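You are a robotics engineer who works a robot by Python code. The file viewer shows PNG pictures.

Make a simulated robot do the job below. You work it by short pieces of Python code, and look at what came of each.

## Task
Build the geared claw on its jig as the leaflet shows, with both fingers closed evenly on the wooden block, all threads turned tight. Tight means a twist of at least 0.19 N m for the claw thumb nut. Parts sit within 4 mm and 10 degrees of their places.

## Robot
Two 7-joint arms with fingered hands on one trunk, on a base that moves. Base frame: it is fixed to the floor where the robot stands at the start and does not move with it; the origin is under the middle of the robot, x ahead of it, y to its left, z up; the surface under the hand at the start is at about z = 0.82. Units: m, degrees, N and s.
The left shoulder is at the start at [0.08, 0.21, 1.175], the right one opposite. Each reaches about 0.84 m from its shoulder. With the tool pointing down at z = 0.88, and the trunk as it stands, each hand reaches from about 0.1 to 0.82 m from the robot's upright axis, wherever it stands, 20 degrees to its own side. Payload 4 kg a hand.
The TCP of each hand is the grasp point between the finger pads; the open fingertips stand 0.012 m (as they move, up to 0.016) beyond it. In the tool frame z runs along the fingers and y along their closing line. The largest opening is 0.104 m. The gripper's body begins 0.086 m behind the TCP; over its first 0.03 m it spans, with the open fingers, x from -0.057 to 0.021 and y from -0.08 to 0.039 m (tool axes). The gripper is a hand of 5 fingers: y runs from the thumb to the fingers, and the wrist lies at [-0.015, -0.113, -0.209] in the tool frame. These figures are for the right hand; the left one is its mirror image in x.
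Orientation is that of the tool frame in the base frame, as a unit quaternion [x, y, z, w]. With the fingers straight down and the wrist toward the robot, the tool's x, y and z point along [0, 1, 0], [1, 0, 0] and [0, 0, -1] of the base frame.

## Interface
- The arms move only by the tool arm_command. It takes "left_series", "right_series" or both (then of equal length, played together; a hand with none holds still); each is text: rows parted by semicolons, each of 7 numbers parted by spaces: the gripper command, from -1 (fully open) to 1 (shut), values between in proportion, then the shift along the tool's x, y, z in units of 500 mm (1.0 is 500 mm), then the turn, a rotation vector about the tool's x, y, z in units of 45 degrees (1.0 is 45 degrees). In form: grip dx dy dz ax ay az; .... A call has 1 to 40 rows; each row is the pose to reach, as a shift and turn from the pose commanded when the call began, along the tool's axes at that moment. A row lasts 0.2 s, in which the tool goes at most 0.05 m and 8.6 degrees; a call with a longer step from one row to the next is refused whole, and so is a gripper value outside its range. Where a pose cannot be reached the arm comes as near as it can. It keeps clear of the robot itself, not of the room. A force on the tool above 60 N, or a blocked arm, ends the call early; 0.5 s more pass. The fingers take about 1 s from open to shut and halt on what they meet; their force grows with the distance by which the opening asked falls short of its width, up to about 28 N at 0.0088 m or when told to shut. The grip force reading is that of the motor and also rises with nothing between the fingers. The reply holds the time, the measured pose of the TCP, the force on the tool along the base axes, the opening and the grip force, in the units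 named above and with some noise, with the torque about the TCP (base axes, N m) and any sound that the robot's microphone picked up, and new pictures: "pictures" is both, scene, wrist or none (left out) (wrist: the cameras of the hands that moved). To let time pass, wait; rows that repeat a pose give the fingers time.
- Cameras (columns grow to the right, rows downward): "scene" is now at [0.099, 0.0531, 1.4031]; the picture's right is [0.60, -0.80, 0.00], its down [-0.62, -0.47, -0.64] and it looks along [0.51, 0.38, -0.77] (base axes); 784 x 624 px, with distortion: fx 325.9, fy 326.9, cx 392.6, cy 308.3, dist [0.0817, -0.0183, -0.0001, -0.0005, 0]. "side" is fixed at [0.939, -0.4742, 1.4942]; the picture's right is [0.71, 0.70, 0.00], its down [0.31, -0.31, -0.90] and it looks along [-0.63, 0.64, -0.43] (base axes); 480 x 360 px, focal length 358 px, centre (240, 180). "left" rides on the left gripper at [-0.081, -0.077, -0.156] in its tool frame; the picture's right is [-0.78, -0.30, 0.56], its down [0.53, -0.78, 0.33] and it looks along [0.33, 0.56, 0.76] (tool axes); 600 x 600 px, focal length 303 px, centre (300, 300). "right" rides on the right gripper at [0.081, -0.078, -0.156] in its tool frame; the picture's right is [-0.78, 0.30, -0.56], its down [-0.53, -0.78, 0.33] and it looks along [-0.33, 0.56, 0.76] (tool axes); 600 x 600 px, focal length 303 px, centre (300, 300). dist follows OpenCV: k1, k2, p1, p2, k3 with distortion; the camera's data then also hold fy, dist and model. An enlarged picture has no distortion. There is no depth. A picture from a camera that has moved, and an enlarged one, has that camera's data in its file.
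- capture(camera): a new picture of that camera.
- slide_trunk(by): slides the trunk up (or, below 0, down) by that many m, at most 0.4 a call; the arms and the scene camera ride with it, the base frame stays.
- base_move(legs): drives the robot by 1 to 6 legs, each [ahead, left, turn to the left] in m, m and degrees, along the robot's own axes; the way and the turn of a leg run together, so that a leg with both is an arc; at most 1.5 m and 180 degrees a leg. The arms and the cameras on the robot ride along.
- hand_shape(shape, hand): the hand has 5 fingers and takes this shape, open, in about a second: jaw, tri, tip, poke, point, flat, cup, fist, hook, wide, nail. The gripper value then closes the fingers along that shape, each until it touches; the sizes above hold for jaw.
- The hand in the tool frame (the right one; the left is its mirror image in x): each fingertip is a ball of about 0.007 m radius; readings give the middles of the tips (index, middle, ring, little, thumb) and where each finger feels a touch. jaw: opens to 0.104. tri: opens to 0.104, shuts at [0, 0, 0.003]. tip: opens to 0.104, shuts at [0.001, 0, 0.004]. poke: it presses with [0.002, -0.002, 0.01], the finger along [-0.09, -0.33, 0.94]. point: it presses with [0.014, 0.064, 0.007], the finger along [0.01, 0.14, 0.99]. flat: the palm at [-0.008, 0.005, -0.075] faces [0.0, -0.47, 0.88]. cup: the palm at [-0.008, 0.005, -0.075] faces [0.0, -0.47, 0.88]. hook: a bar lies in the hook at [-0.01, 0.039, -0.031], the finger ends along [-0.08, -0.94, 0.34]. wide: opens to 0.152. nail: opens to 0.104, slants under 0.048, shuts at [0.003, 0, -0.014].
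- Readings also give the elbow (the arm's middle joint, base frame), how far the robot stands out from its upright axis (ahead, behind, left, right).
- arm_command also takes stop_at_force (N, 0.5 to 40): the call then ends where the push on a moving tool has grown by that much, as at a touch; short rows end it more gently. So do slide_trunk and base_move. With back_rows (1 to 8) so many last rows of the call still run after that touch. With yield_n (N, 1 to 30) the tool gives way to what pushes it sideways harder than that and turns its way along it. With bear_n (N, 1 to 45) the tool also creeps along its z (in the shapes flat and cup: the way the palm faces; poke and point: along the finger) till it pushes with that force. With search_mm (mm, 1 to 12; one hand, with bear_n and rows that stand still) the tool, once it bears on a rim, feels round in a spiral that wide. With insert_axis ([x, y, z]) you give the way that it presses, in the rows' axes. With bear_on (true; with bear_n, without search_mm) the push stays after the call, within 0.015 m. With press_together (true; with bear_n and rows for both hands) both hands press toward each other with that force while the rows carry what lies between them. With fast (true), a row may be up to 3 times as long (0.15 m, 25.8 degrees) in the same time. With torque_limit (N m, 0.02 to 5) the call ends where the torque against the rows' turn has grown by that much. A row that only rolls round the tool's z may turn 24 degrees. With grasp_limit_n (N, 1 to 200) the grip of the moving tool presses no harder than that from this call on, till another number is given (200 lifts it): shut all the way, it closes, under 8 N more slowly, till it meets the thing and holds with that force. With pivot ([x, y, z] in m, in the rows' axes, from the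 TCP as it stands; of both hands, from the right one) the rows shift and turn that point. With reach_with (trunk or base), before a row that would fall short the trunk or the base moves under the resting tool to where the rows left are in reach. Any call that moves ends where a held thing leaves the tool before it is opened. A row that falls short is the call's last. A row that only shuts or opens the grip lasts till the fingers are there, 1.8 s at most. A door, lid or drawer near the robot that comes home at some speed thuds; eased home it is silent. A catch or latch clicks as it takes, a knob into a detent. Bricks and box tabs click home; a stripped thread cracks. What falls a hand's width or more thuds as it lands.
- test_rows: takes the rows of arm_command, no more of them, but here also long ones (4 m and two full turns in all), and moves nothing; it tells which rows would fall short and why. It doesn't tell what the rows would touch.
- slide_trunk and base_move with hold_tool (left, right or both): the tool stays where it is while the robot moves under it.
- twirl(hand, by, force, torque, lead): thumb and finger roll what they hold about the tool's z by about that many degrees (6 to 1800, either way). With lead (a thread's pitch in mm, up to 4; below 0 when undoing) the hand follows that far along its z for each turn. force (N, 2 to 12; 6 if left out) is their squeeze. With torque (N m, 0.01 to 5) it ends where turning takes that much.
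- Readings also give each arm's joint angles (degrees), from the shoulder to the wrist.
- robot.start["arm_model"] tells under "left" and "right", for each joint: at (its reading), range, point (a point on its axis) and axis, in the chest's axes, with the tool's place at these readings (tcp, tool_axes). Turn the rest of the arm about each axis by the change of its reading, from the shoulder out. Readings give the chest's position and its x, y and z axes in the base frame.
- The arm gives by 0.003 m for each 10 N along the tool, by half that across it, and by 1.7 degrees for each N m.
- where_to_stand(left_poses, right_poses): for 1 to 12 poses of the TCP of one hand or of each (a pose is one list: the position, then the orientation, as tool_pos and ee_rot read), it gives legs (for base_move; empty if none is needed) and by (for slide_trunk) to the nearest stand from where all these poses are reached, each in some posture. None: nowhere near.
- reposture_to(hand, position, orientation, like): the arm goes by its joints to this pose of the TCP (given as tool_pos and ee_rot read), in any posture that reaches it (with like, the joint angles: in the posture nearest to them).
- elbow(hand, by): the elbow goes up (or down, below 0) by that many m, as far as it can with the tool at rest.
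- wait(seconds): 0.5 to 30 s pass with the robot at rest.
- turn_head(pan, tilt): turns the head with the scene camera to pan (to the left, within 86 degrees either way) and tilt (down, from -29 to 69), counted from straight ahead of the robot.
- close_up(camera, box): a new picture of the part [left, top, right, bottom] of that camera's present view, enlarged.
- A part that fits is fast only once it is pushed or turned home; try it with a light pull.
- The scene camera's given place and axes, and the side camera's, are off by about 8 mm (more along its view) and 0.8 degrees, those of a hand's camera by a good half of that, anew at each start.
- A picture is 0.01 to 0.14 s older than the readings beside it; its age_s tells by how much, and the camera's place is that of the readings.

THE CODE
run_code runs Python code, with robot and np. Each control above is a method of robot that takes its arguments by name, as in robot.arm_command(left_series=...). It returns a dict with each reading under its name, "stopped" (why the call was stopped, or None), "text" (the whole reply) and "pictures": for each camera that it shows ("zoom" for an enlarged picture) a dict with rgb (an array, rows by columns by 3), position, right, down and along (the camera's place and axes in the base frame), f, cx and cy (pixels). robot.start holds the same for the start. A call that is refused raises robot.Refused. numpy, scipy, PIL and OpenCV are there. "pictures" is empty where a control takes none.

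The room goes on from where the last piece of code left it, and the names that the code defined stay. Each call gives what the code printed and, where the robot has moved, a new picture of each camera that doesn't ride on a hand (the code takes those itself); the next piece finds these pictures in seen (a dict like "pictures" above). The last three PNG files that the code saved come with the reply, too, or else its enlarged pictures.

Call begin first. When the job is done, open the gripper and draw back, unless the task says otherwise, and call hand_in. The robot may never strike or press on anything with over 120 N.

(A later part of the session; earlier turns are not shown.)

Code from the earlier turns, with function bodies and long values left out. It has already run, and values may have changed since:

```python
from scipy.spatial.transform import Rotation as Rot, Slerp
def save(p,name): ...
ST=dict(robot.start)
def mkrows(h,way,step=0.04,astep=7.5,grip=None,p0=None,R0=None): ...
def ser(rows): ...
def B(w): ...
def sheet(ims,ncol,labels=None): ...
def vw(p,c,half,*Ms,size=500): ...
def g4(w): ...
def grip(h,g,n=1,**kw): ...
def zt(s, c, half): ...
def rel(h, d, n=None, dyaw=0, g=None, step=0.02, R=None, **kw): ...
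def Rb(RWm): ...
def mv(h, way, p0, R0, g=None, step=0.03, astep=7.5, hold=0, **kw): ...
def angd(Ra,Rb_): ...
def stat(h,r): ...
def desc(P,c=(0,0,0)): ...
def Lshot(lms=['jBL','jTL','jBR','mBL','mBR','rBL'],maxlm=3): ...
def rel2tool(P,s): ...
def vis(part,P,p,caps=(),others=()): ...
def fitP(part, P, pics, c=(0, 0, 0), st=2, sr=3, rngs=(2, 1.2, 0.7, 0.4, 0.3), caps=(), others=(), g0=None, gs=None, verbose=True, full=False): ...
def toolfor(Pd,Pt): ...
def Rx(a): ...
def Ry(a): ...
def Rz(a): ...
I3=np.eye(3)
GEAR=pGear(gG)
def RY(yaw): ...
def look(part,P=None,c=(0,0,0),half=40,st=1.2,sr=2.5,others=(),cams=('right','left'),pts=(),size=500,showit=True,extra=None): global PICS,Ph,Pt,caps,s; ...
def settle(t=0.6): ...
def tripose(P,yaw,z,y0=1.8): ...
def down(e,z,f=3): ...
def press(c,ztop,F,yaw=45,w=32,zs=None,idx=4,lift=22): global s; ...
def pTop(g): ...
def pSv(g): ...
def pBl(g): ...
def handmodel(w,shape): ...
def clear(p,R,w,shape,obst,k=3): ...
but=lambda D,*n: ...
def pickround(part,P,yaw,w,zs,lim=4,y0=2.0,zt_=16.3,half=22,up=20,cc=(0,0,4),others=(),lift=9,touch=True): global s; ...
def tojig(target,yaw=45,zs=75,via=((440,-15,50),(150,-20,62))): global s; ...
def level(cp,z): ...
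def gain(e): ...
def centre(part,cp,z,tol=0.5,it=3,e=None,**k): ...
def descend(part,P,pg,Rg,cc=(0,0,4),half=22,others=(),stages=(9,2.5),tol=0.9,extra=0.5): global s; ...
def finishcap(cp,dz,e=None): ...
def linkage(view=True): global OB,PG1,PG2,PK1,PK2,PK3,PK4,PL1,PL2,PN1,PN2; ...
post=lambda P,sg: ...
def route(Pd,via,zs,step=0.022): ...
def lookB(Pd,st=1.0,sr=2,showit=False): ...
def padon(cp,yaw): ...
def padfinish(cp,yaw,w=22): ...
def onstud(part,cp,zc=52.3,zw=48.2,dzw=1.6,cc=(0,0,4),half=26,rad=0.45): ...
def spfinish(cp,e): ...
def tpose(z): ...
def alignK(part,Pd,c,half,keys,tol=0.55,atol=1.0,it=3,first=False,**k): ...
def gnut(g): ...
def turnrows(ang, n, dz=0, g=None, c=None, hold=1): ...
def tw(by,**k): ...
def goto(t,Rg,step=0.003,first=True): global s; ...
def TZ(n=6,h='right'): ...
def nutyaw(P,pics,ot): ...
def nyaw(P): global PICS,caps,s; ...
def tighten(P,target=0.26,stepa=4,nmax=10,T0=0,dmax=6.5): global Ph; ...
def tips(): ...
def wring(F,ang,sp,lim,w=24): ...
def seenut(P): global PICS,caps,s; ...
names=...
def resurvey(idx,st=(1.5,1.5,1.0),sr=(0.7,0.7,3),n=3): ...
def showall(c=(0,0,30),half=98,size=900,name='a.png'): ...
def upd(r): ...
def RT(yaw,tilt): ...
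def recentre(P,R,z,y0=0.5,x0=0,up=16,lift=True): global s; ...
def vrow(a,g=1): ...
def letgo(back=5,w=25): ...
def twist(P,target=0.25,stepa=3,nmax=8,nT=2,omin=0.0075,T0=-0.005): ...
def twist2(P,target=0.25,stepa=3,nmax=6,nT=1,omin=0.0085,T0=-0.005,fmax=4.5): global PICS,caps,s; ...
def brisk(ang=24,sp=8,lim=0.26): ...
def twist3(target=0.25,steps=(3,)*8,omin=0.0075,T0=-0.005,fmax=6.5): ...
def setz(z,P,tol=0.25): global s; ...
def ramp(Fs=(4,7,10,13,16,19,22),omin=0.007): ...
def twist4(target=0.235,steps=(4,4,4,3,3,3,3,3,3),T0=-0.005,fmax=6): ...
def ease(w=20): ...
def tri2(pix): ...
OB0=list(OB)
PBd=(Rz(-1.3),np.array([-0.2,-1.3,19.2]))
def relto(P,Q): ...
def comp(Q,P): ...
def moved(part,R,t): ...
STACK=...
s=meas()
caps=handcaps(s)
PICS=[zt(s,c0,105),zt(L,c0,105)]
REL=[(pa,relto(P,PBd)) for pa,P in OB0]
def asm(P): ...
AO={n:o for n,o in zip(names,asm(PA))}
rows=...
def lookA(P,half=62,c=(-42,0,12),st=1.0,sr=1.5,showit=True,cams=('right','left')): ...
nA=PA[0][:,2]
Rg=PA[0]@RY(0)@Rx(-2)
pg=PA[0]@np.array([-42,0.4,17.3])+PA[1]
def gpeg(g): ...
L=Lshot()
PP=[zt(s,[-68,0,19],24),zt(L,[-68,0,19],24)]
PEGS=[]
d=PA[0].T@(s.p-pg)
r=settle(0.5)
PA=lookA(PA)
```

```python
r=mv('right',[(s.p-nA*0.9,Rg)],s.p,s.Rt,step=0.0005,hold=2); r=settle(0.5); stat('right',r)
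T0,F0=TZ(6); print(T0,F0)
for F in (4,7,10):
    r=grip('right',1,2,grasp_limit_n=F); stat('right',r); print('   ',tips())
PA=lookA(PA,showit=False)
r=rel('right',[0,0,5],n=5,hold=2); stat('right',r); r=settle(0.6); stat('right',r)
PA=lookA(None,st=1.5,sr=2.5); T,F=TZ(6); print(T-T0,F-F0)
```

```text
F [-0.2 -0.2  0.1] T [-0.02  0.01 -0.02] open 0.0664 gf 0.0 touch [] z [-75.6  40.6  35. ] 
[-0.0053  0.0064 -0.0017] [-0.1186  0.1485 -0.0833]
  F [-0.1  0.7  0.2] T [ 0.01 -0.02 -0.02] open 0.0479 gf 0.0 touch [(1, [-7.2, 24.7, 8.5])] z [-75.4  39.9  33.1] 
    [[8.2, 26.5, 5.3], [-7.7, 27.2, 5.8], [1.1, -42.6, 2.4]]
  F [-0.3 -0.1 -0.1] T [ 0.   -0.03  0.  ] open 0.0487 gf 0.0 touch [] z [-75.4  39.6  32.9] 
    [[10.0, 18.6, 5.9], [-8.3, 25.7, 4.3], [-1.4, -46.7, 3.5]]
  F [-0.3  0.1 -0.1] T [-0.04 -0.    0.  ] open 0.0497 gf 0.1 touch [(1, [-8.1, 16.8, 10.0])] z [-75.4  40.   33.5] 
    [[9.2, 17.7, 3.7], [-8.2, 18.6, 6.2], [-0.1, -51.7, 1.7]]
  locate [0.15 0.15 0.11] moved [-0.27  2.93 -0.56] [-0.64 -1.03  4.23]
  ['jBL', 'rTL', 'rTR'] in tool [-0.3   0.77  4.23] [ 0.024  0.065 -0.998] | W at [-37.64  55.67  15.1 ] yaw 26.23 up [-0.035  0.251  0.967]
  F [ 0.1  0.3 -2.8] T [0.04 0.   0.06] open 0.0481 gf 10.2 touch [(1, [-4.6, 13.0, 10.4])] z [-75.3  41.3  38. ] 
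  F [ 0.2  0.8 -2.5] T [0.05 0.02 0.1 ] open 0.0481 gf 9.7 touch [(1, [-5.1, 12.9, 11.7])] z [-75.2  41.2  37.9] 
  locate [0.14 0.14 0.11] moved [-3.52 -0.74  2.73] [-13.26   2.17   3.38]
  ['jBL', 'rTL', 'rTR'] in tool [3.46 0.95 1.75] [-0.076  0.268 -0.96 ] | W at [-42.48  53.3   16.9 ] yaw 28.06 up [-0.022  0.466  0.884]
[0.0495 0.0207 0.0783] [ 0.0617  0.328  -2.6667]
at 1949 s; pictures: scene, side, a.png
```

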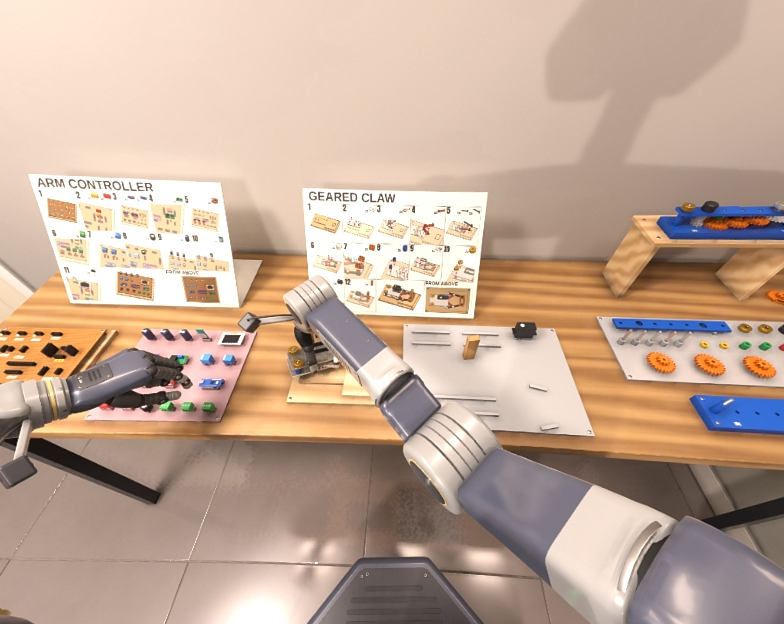

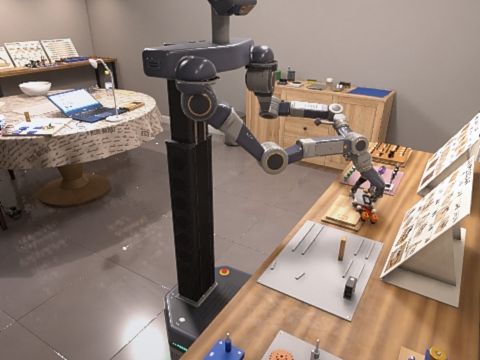

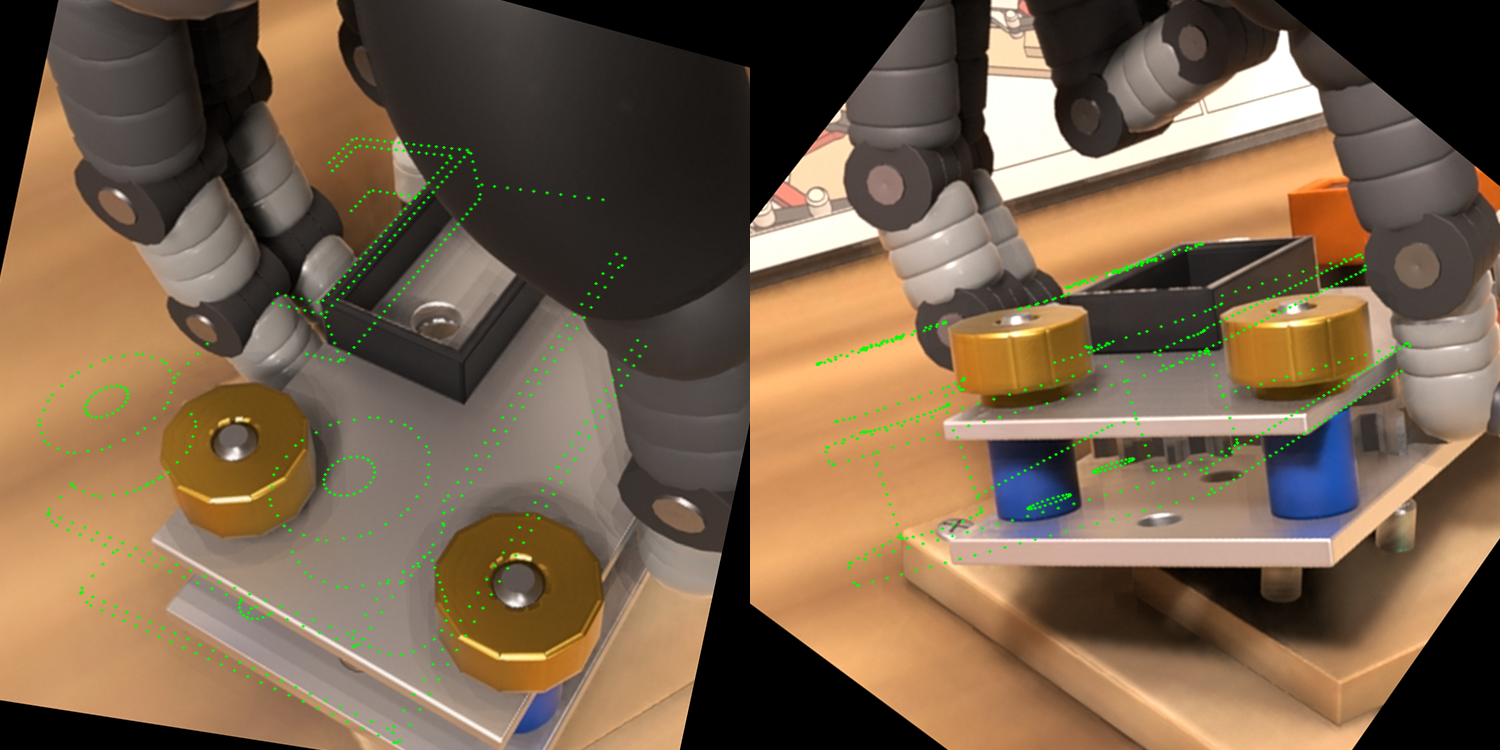

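```python
print(tips(),ST.get('right_touch'))
best=[]
for dy in (-12,-16,-20):
  for dyaw in (-2,3,8):
    for dr in (-4,2):
        R=s.Rt@Rx(2+dr)@RY(0).T@Rz(dyaw); t=s.p+s.Rt@np.array([0,dy,0])-R@np.array([-42,0,16])
        Q=fitP(STACK,(R,t),PICS,(-60,0,15),3,4,(4,3,2,1.2,0.7,0.4),caps,(),verbose=False,full=True); best.append((Q[2],Q[0]))
best.sort(key=lambda b:-b[0]); print([round(float(b[0]),2) for b in best[:8]]); PA=best[0][1]; print(desc(PA))
Ph=PA; Pt=rel2tool(Ph,s)
PA=lookA(PA,half=70)
f=np.array(ST['right_fingertips'])*1000
for i in (0,1,4): print(i,(PA[0].T@(s.p+s.Rt@f[i]-PA[1])).round(1))
print([(PA[0]@np.array(q)+PA[1]).round(1) for q in ((-90,-30,-3.5),(-90,30,-3.5),(8,30,-3.5),(8,-30,-3.5),(73,20,0),(73,-20,0))])
```

```text
[[9.1, 15.5, 3.8], [-8.1, 14.7, 7.1], [-0.3, -54.1, 2.6]] [None, [-0.0052, 0.0134, 0.0108], None, None, None]
[0.42, 0.36, 0.36, 0.35, 0.34, 0.3, 0.25, 0.23]
at [-30.8   39.73  19.83] yaw 27.14 up [0.051 0.264 0.963]
  locate [0.49 0.46 0.45] moved [-0.55 -0.55  0.46] [-0.36  0.4   0.13]
  ['jBL', 'rTL', 'rTR'] in tool [ -0.74 -18.4    2.66] [-0.068  0.046 -0.997] | W at [-31.51  39.14  19.95] yaw 27.25 up [0.057 0.27  0.961]
0 [-48.1  34.8  11.8]
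1 [-30.9  32.3   9.6]
4 [-46.2 -35.4  10.4]
[array([-96. , -27.9,  38.9]), array([-124.9,   23.2,   26.3]), array([-39.1,  67.3,   8.8]), array([-10.3,  16.3,  21.5]), array([22.7, 89.1,  2.7]), array([42. , 55. , 11.2])]
at 1949 s; pictures: a.png
```

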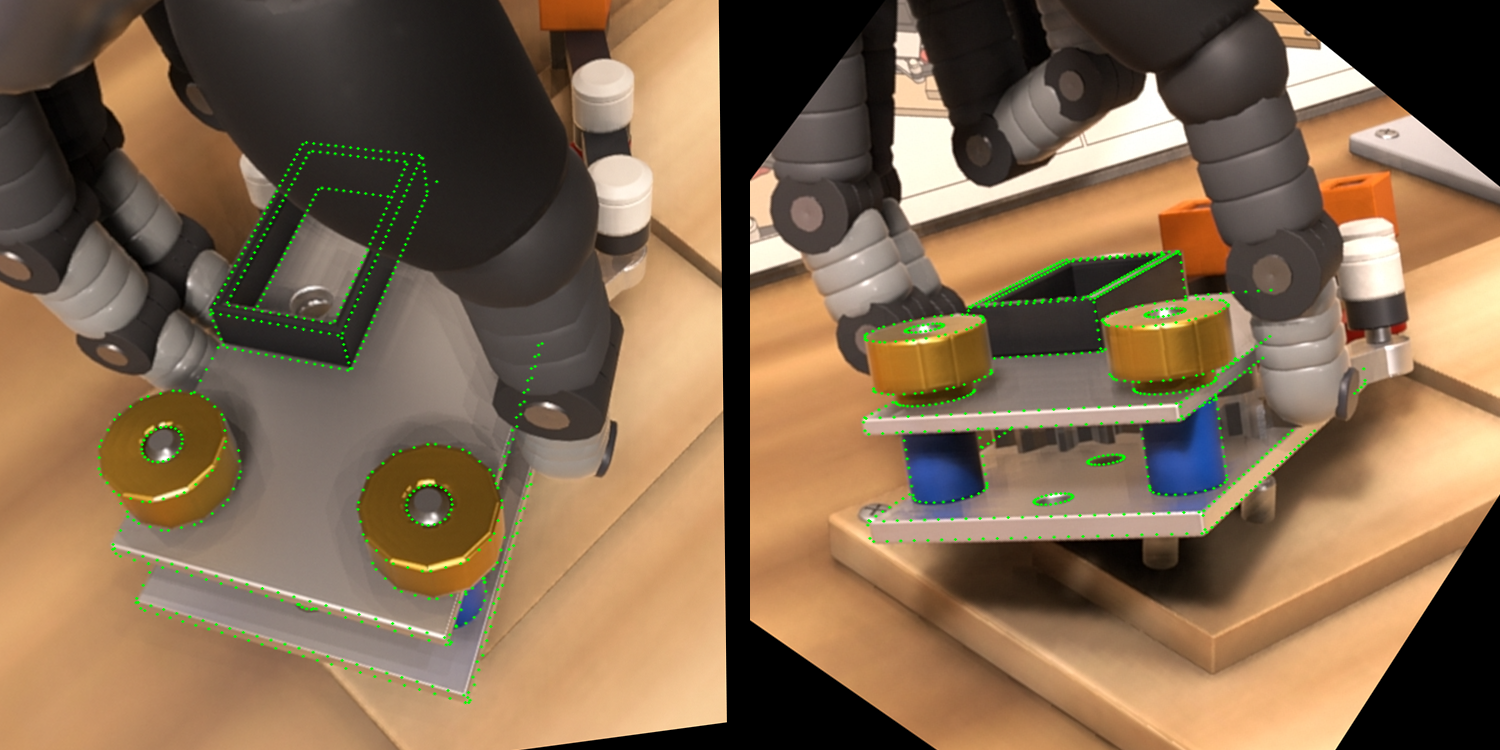

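```python
def Amove(Pd,step=0.0015,astep=1.5,f=3,hold=2):
    # move the held assembly (interpolating about its own grip point) to pose Pd
    p,R=toolfor(Pd,Pt); r=mv('right',[(p,R)],s.p,s.Rt,step=step,astep=astep,hold=hold,stop_at_force=f); r2=settle(0.6); stat('right',r2); return r
def posed(P,R,d=(0,0,0),c=(-42,0,14)):
    c=np.array(c,float); return (R,P[0]@c+P[1]+np.array(d,float)-R@c)
def ypr(R): return Rot.from_matrix(R).as_euler('ZYX',degrees=True).round(1)
print(ypr(PA[0])); y,p_,ro=ypr(PA[0])
Amove(posed(PA,Rz(y)@Ry(p_-6)@Rx(ro+3),(0,0,8)))
PA=lookA(None,half=85,c=(-25,0,12),st=2,sr=3); print(ypr(PA[0])); T,F=TZ(4); print(T-T0,F-F0,tips())
print([(PA[0]@np.array(q)+PA[1]).round(1) for q in ((-90,-30,-3.5),(-90,30,-3.5),(8,30,-3.5),(8,-30,-3.5),(73,20,0),(73,-20,0))])
```

```text
[ 27.3  10.3 -12.4]
  F [-0.1  1.6 -2.9] T [0.09 0.06 0.13] open 0.0473 gf 10.3 touch [(1, [-8.1, 14.3, 10.9])] z [-73.9  40.3  48.5] 
  locate [0.44 0.44 0.13] moved [ 0.42  0.51 -2.73] [-2.49  9.72 -2.34]
  ['jBL', 'rBL', 'rTL'] in tool [-18.17 -15.98   6.59] [-0.244  0.02  -0.97 ] | W at [-31.99  38.79  26.48] yaw 25.75 up [0.169 0.217 0.961]
[25.8 14.4 -7. ]
[0.0405 0.0545 0.1392] [-0.5052  1.1071 -3.2667] [[7.8, 15.1, 4.2], [-8.6, 15.9, 6.9], [-1.9, -52.6, 2.4]]
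[array([-97.4, -26.3,  49. ]), array([-124.9,   26.6,   41.9]), array([-39.4,  67.8,  17.6]), array([-11.9,  15. ,  24.7]), array([22.5, 87.1,  6. ]), array([40.9, 51.9, 10.7])]
at 1954 s; pictures: scene, side, a.png
```

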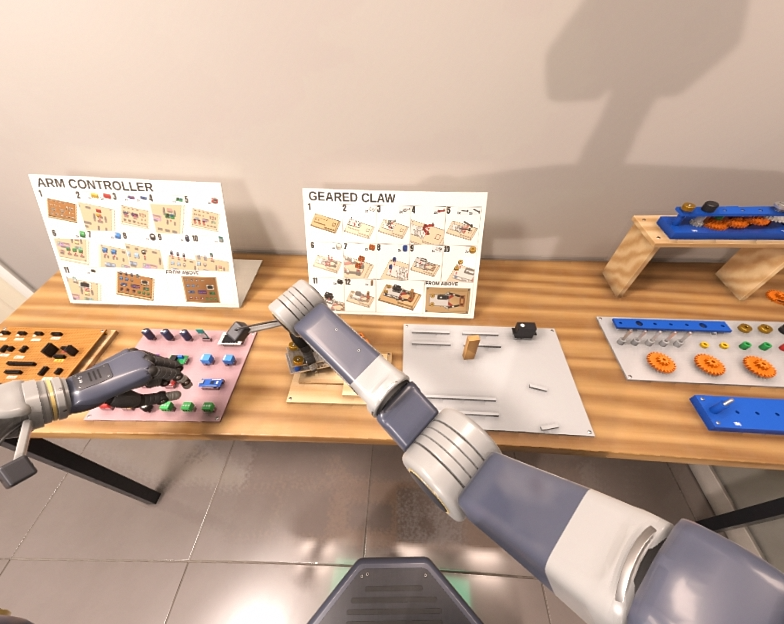

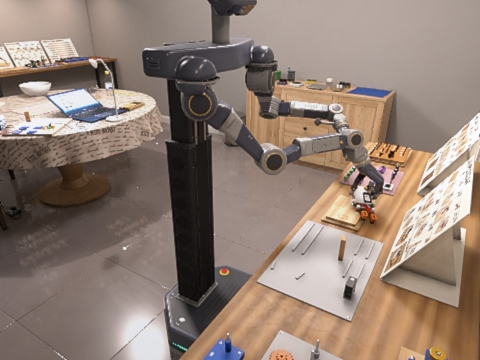

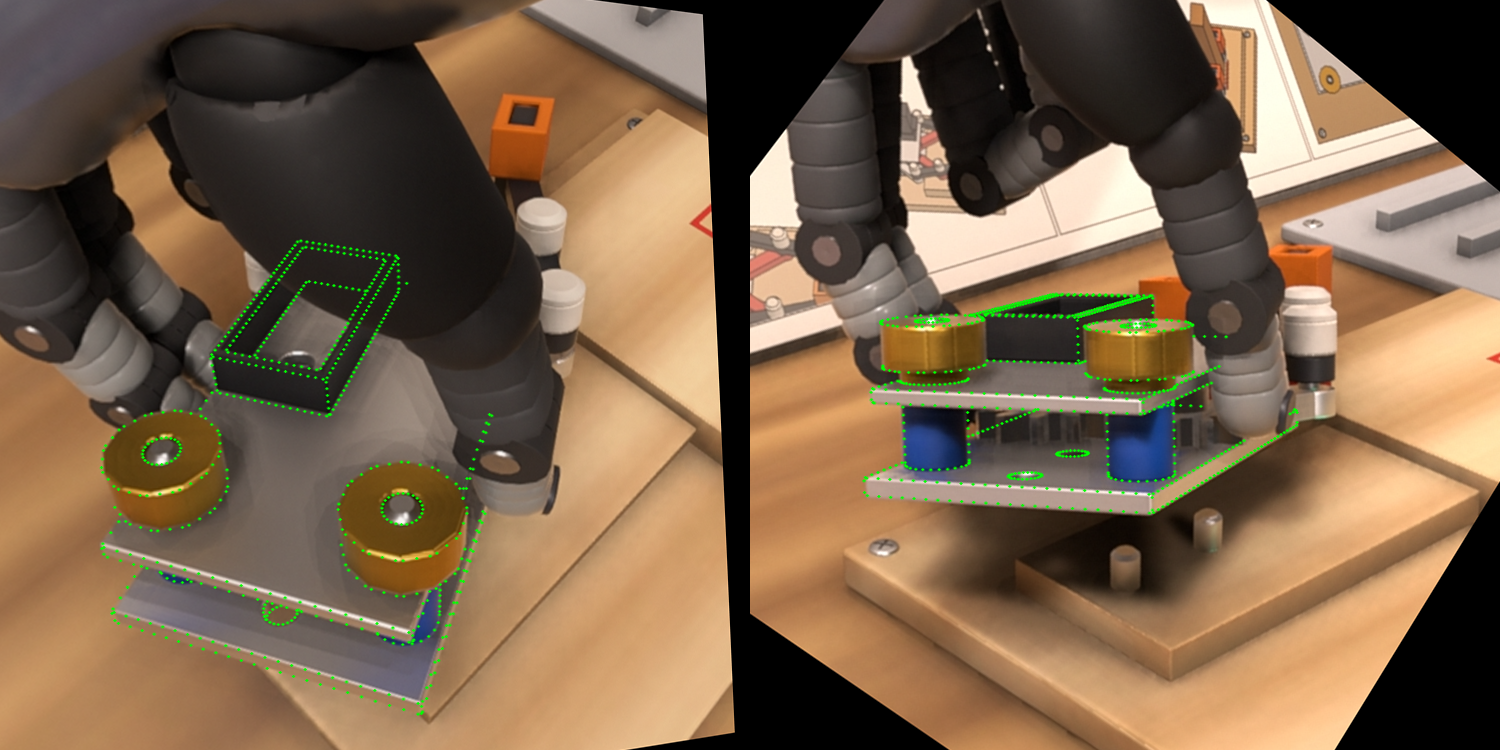

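```python
def hmove(dR=I3,d=(0,0,0),c=None,step=0.0015,astep=1.5,f=3,hold=2):
    c=Ph[0]@np.array([-42,0,14.])+Ph[1] if c is None else np.array(c,float)
    r=mv('right',[(c+dR@(s.p-c)+np.array(d,float),dR@s.Rt)],s.p,s.Rt,step=step,astep=astep,hold=hold,stop_at_force=f); r2=settle(0.6); return r
def rep():
    global PA
    PA=lookA(None,half=85,c=(-25,0,12),st=2,sr=3); T,F=TZ(4); print(ypr(PA[0]),(T-T0).round(3),(F-F0).round(1),tips())
    print([(PA[0]@np.array(q)+PA[1]).round(1) for q in ((-90,-30,-3.5),(-90,30,-3.5),(8,30,-3.5),(8,-30,-3.5),(73,20,0),(73,-20,0))])
    z=robot.close_up(camera='side',box=[325,180,395,235])['pictures']['zoom']; save(z,'b.png')
hmove(Rz(4),(0,3,0)); rep()
```

```text
locate [0.43 0.43 0.33] moved [-0.71 -1.48 -0.26] [-0.65  1.71 -3.37]
  ['jBL', 'rTL', 'rTR'] in tool [-16.88 -16.97   6.96] [-0.282  0.003 -0.96 ] | W at [-33.84  40.56  25.95] yaw 25.82 up [0.196 0.227 0.954]
[25.8 16.1 -6.8] [0.054 0.003 0.054] [ 0.4  0.2 -2.6] [[7.8, 15.1, 4.2], [-8.6, 15.9, 6.9], [-0.5, -53.1, 1.8]]
[array([-98.5, -24.3,  51. ]), array([-126.2,   28.5,   44.1]), array([-41.5,  69.5,  17. ]), array([-13.7,  16.7,  23.8]), array([20.1, 88.7,  3.4]), array([38.5, 53.5,  8. ])]
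at 1957 s; pictures: scene, side, a.png, b.png
```

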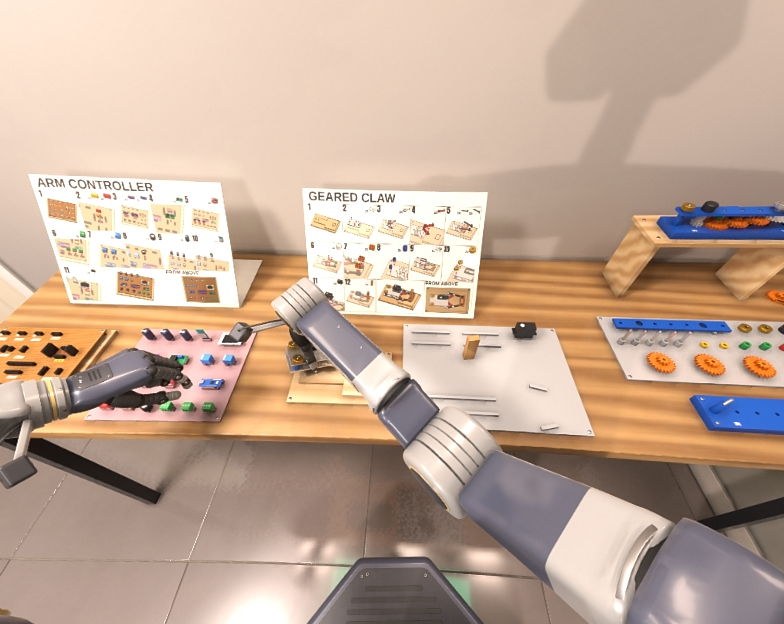

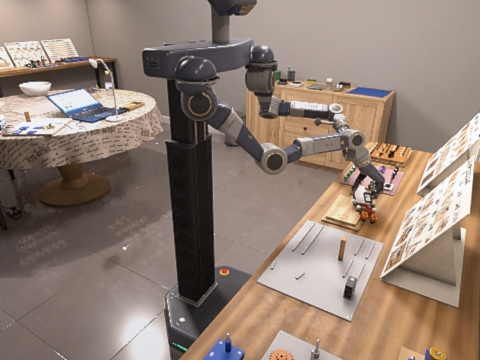

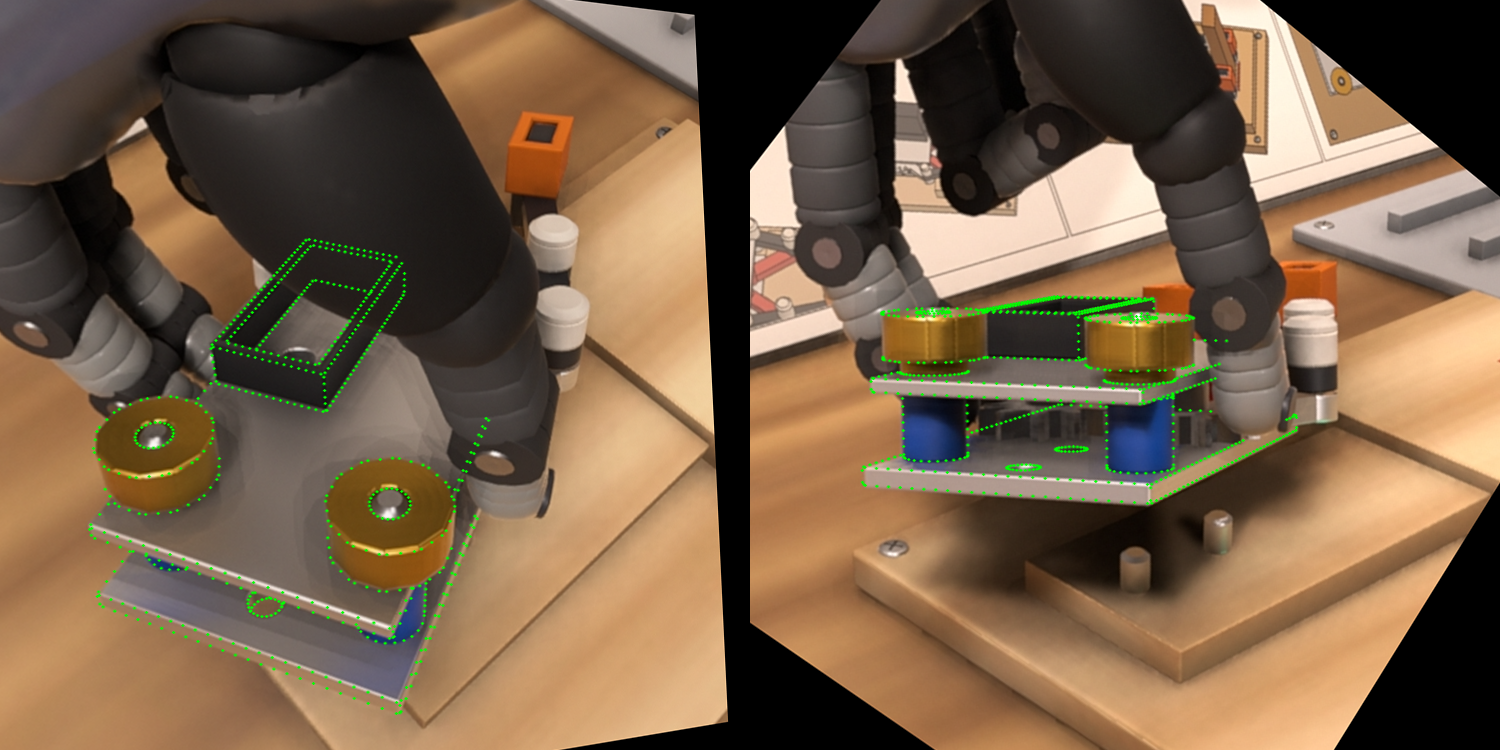

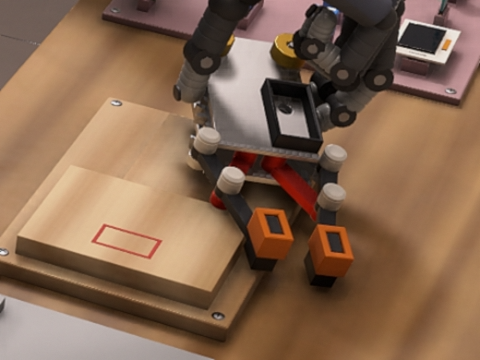

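```python
hmove(I3,(0,0,6)); rep()
f=np.array(ST['right_fingertips'])*1000
for i in (0,1,4): print(i,(PA[0].T@(s.p+s.Rt@f[i]-PA[1])).round(1))
print(ST.get('right_touch'))
```

```text
locate [0.41 0.41 0.24] moved [-0.16 -0.05 -0.65] [-1.35  2.89 -0.6 ]
  ['jBL', 'rBL', 'rTL'] in tool [-16.71 -16.86   7.6 ] [-0.335  0.002 -0.942] | W at [-34.86  40.16  29.79] yaw 25.26 up [0.246 0.247 0.937]
[25.3 19.3 -6.8] [0.069 0.022 0.067] [ 0.4  0.5 -3.2] [[7.8, 15.1, 4.2], [-8.6, 15.9, 6.9], [-0.5, -53.1, 1.8]]
[array([-98.8, -23.4,  59.6]), array([-126.3,   29.5,   52.9]), array([-42.7,  69. ,  20.5]), array([-15.1,  16.1,  27.2]), array([18.3, 87.2,  3.5]), array([36.6, 51.9,  7.9])]
0 [-48.1  32.8   7. ]
1 [-31.7  33.   10. ]
4 [-43.5 -35.6  12. ]
[[0.0051, 0.0108, 0.0076], [-0.0066, 0.0138, 0.0112], None, None, None]
at 1961 s; pictures: scene, side, a.png, b.png
```

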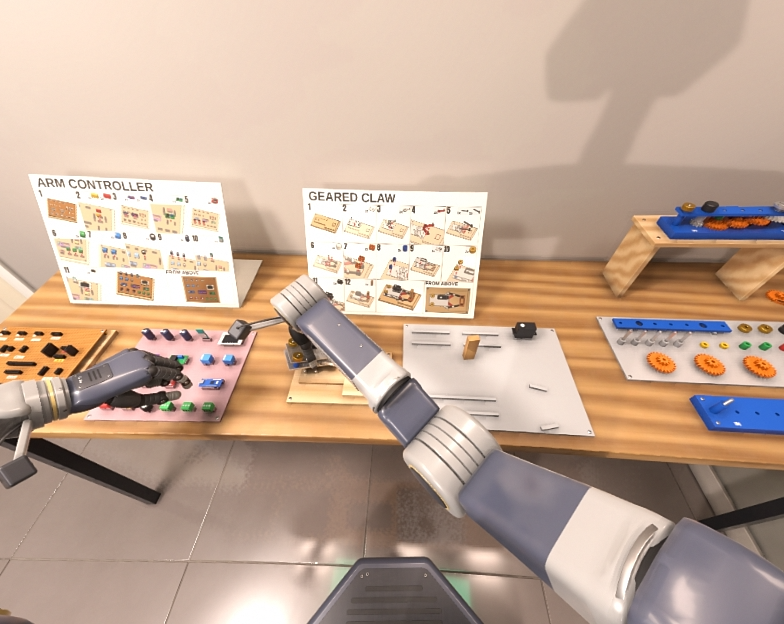

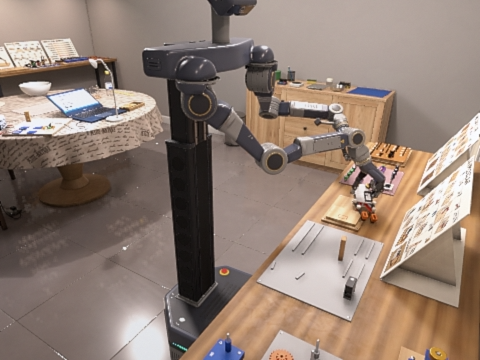

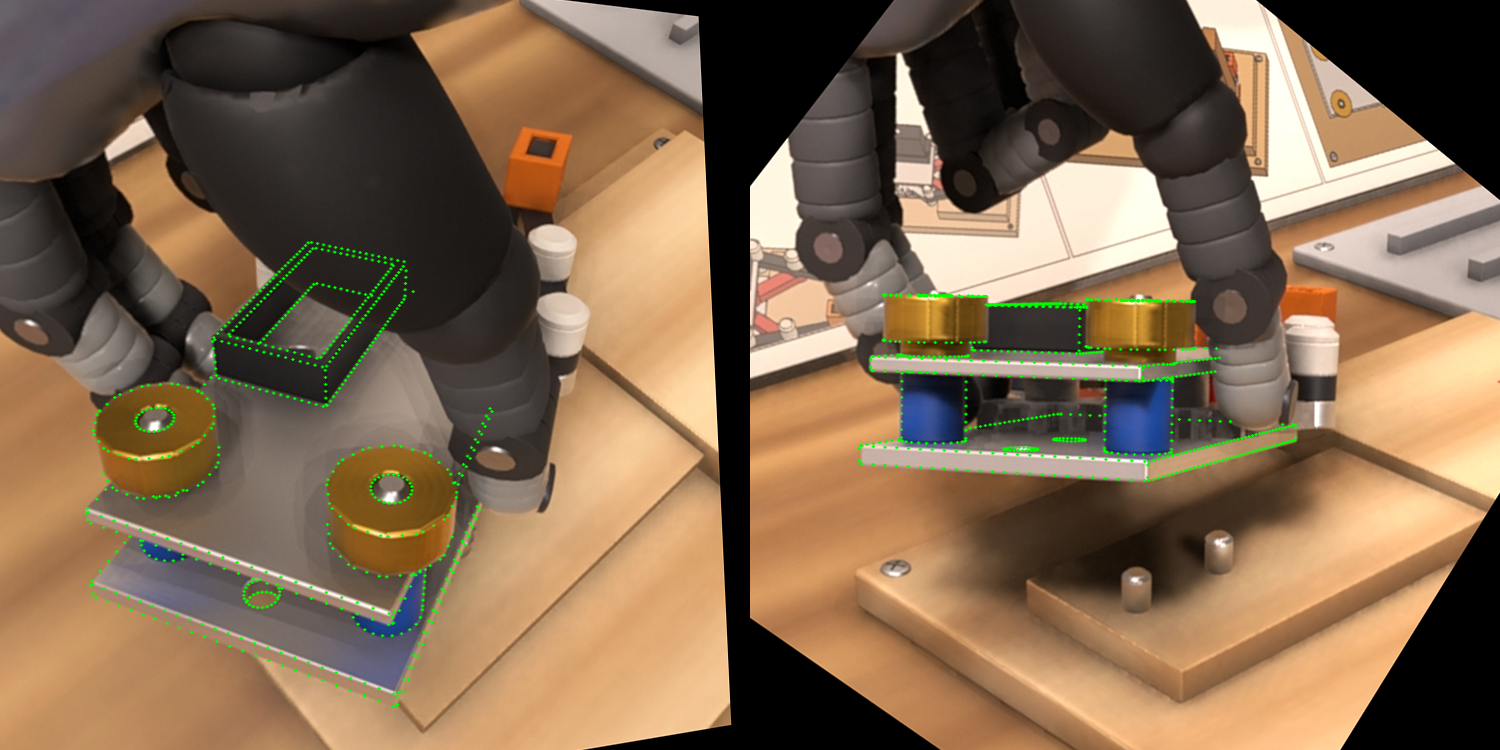

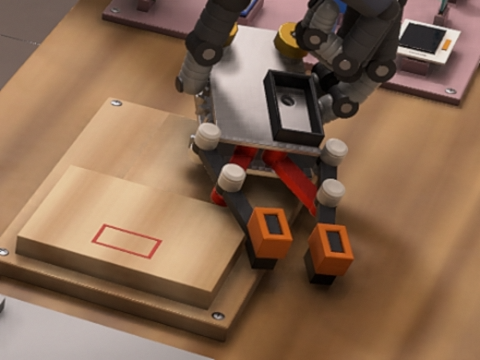

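```python
ax=Rz(25)@np.array([0,1.,0])
hmove(Rot.from_rotvec(-ax*np.radians(8)).as_matrix(),(0,1,0)); rep()
f=np.array(ST['right_fingertips'])*1000
for i in (0,1,4): print(i,(PA[0].T@(s.p+s.Rt@f[i]-PA[1])).round(1))
print(ST.get('right_touch'),ST['right_grasp_force'])
```

```text
locate [0.43 0.43 0.4 ] moved [-0.47 -1.07 -0.33] [-0.56  2.19 -1.9 ]
  ['jBL', 'rBL', 'rTL'] in tool [-15.78 -17.59   7.89] [-0.375 -0.011 -0.927] | W at [-32.83  39.62  33.71] yaw 23.45 up [0.168 0.2   0.965]
[23.4 13.6 -6.7] [0.048 0.019 0.009] [ 0.4  0.3 -2.9] [[7.3, 13.9, 2.7], [-9.7, 15.0, 7.2], [-0.5, -53.1, 1.8]]
[array([-101.1,  -22.9,   54.9]), array([-126.3,   31.1,   48.1]), array([-38.9,  69. ,  25.1]), array([-13.7,  15. ,  31.8]), array([23.9, 85.9, 14.3]), array([40.7, 49.9, 18.8])]
0 [-48.1  31.6   7.8]
1 [-30.6  32.6  10. ]
4 [-41.8 -35.4  12.3]
[[0.0086, 0.0121, 0.0087], [-0.0067, 0.0143, 0.0102], None, None, None] 10.2
at 1966 s; pictures: scene, side, a.png, b.png
```

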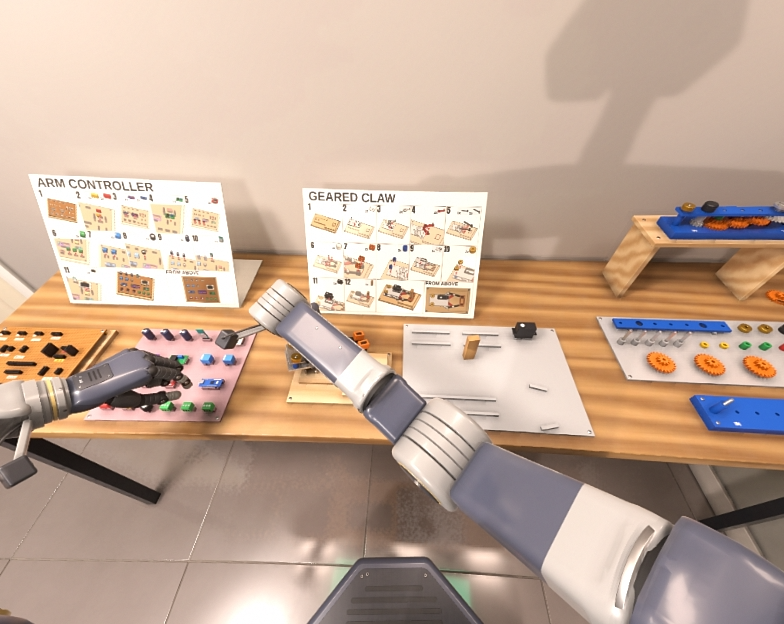

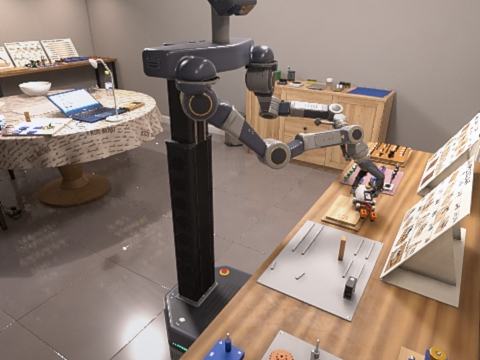

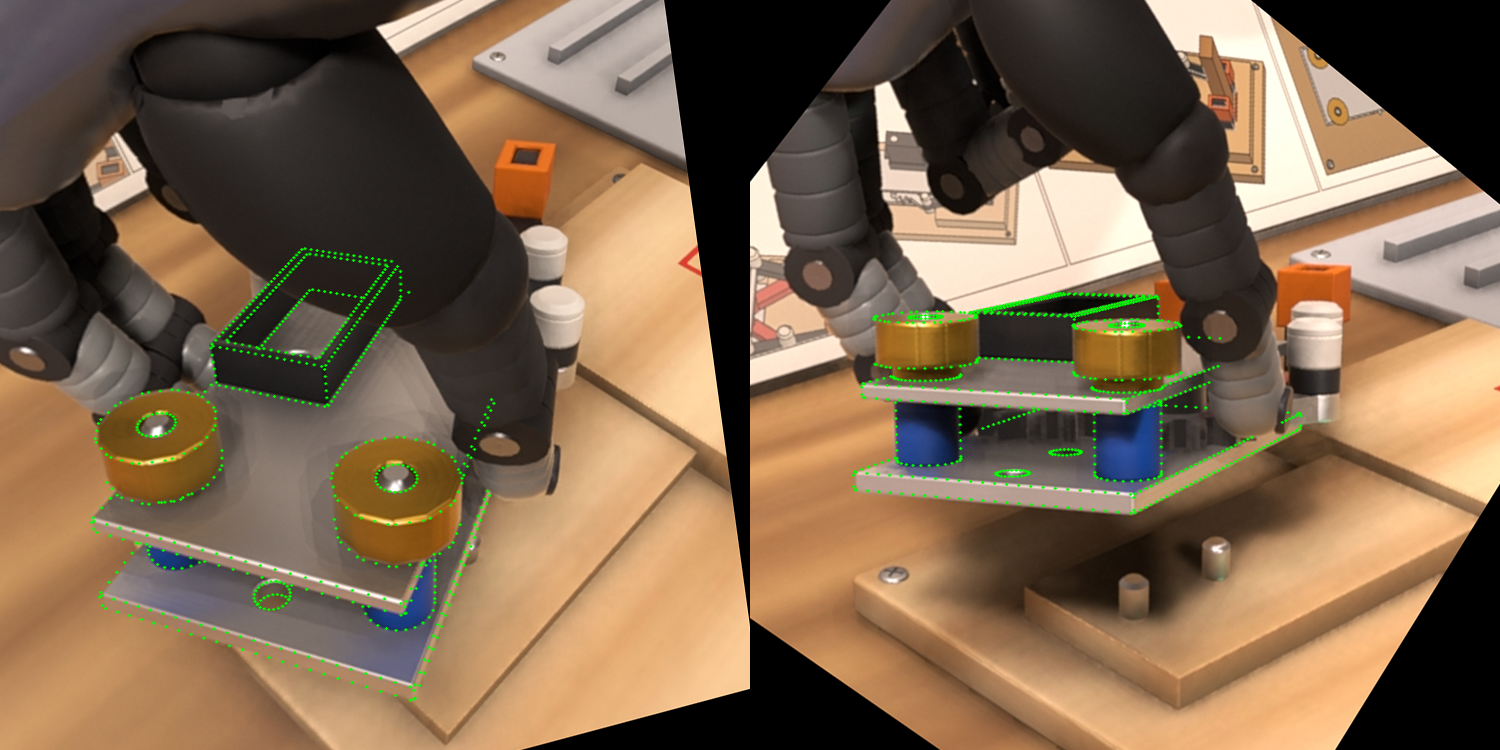

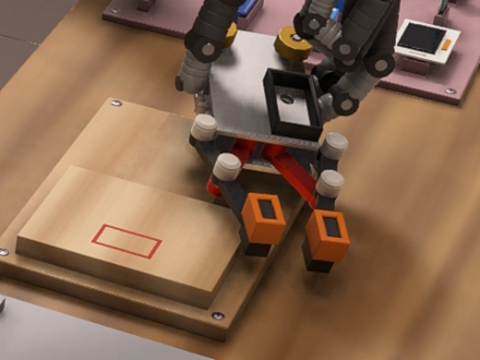

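```python
Pd=posed(PA,Rz(20)@Ry(-1),(0,0,1)); print(desc(Pd))
Pe=(Rz(0)@Ry(-1),np.array([0.2,0,34.])); Pf=(I3,np.array([0.2,0,19.1]))
rows=mkrows('right',[(B(p),Rb(R)) for p,R in (toolfor(Q,Pt) for Q in (Pd,Pe,Pf))],0.01,4); print(robot.test_rows(right_series=ser(rows))['text'][:400]); print([toolfor(Q,Pt)[0].round(1) for Q in (Pd,Pe,Pf)])
Amove(Pd,step=0.002,astep=1.5); rep()
```

```text
at [-28.24  40.62  44.83] yaw 20.00 up [-0.016 -0.006  1.   ]
every row is in reach
right fingertips at the last pose, as now bent (base frame): [[0.443, 0.67, 0.848], [0.448, 0.653, 0.851], [0.427, 0.661, 0.923], [0.428, 0.65, 0.933], [0.379, 0.648, 0.852]]
[array([-74.4,  42.7,  57.3]), array([-42.5,  17.8,  46.5]), array([-42.2,  17.8,  32.3])]
  F [ 0.4 -0.2 -3.2] T [ 0.02  0.06 -0.01] open 0.0486 gf 4.4 touch [(0, [10.1, 12.0, 9.1]), (1, [-2.9, 14.3, 9.4])] z [-74.4  43.7  56.9] 
  locate [0.42 0.42 0.2 ] moved [-0.73 -1.65 -3.41] [ 2.61  3.26 -2.49]
  ['jBL', 'rBL', 'rTL'] in tool [-13.31 -18.88  10.55] [-0.408 -0.073 -0.91 ] | W at [-29.65  39.98  40.6 ] yaw 17.65 up [ 0.041 -0.056  0.998]
[17.6  1.3  3.8] [ 0.03   0.052 -0.016] [ 0.4  0.1 -2.8] [[8.7, 13.7, 4.2], [-7.8, 14.9, 7.3], [0.6, -53.9, 2.8]]
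[array([-106.5,  -15.6,   37.1]), array([-124.6,   41.4,   41.1]), array([-31.2,  71.1,  38.9]), array([-13.1,  14.1,  35. ]), array([33.9, 81.1, 40.3]), array([45.9, 43.1, 37.7])]
at 1971 s; pictures: scene, side, a.png, b.png
```

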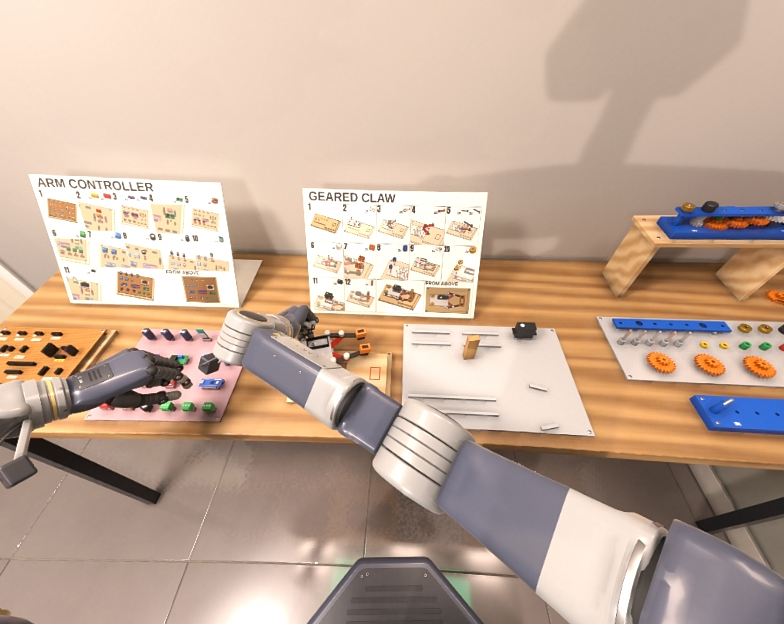

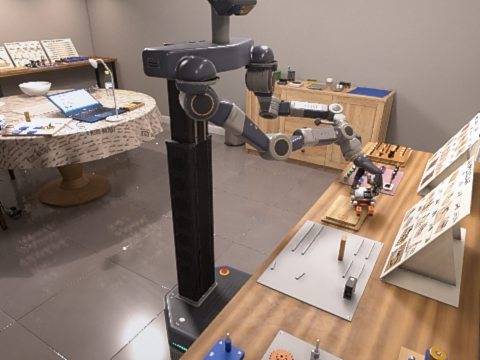

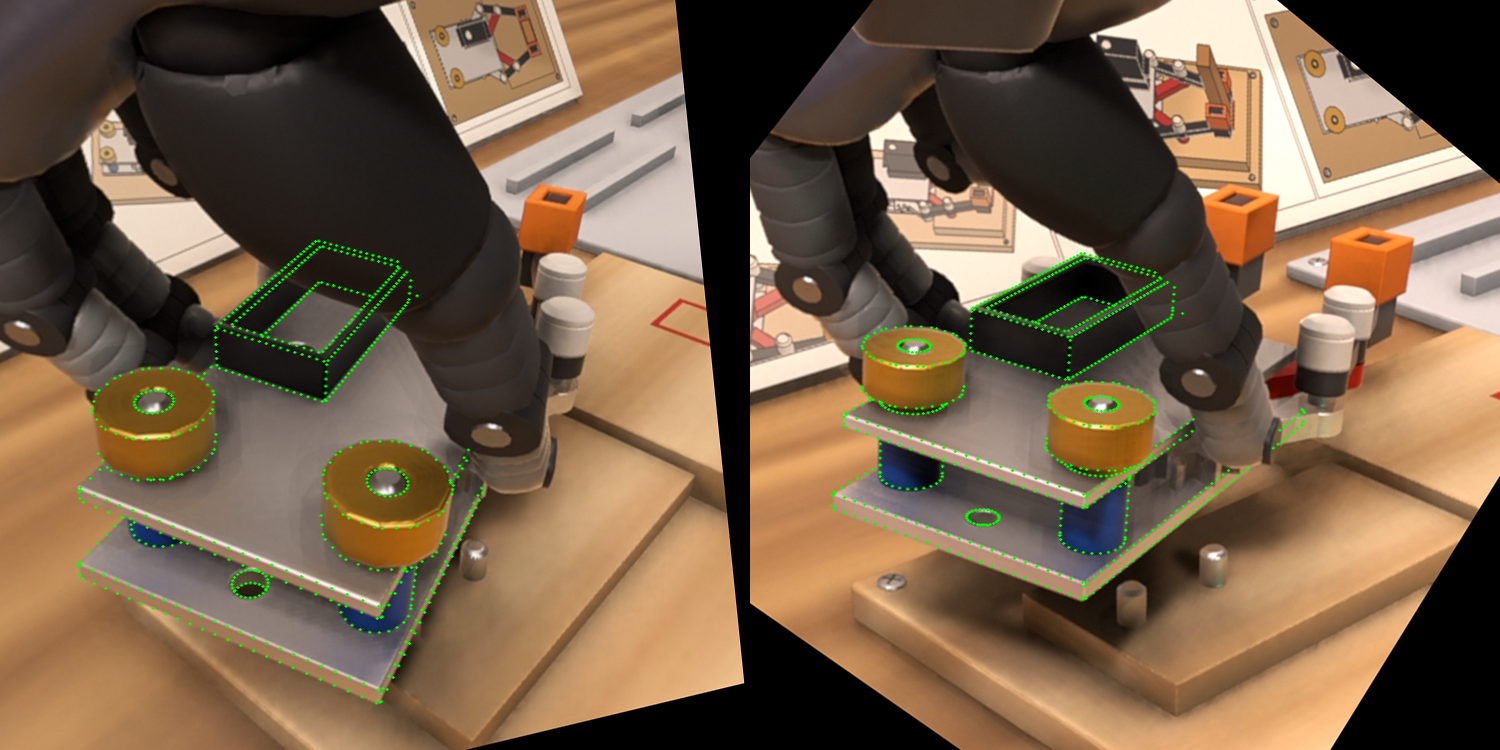

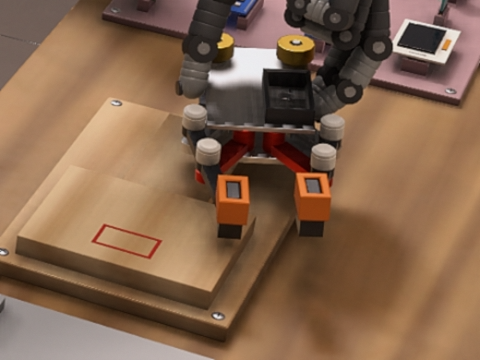

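```python
def locs():
    f=np.array(ST['right_fingertips'])*1000
    print('   tips local',[(PA[0].T@(s.p+s.Rt@f[i]-PA[1])).round(1).tolist() for i in (0,1,4)],'gf',ST['right_grasp_force'],'open',ST['right_opening'])
locs(); print(ST.get('right_touch'))
```

```text
tips local [[-48.8, 31.5, 6.4], [-32.5, 33.5, 10.2], [-39.7, -35.4, 15.9]] gf 4.8 open 0.0487
[[0.0096, 0.0134, 0.0085], [-0.0026, 0.0131, 0.0104], None, None, None]
at 1971 s; pictures: none, as the robot has not moved
```

```python
Pe=(I3,np.array([0.2,0,31.5]))
Amove(Pe,step=0.0025,astep=1.5); rep(); locs()
print([(PA[0]@np.array([x,0,-3.5])+PA[1]-Q[1]).round(2) for x,(a,Q) in zip((-80,-56),PEGS)])
```

```text
STOPPED: stopped in row 13 (right hand): the force on the tool changed by as much as was asked; the commanded pose now lies on the row's line, as far along as the tool got
  F [-0.7  1.5  8.2] T [-0.14  0.05  0.  ] open 0.0071 gf 10.1 touch [(0, [13.6, -1.9, -4.8]), (1, [-5.8, -1.0, 11.8])] z [-55.8  27.8  57.1] 
  locate [0.13 0.13 0.12] moved [-2.23 -2.84  7.53] [-0.72 -2.41 -0.82]
  ['jBL', 'jTL', 'jBR'] in tool [-14.03 -21.76   2.75] [-0.372 -0.054 -0.927] | W at [-13.24  10.42  50.92] yaw 5.20 up [-0.047 -0.01   0.999]
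[ 5.2 -2.7  0.3] [ 0.12  -0.031 -0.013] [0.5 2.7 5.7] [[8.1, -2.8, 1.7], [-9.8, -1.1, 2.0], [-1.1, 0.0, 1.0]]
[array([-99.9, -27.6,  43. ]), array([-105.3,   32.2,   43.3]), array([-7.8, 41.1, 48. ]), array([ -2.4, -18.7,  47.6]), array([57.6, 36.9, 54.5]), array([61.2, -2.9, 54.3])]
   tips local [[-46.8, 17.5, 3.7], [-30.2, 20.3, 10.0], [-38.7, 20.9, 7.6]] gf 10.3 open 0.0
[array([-12.9 ,   2.96,  28.05]), array([-12.99,   5.36,  29.34])]
at 1981 s; pictures: scene, side, a.png, b.png
```

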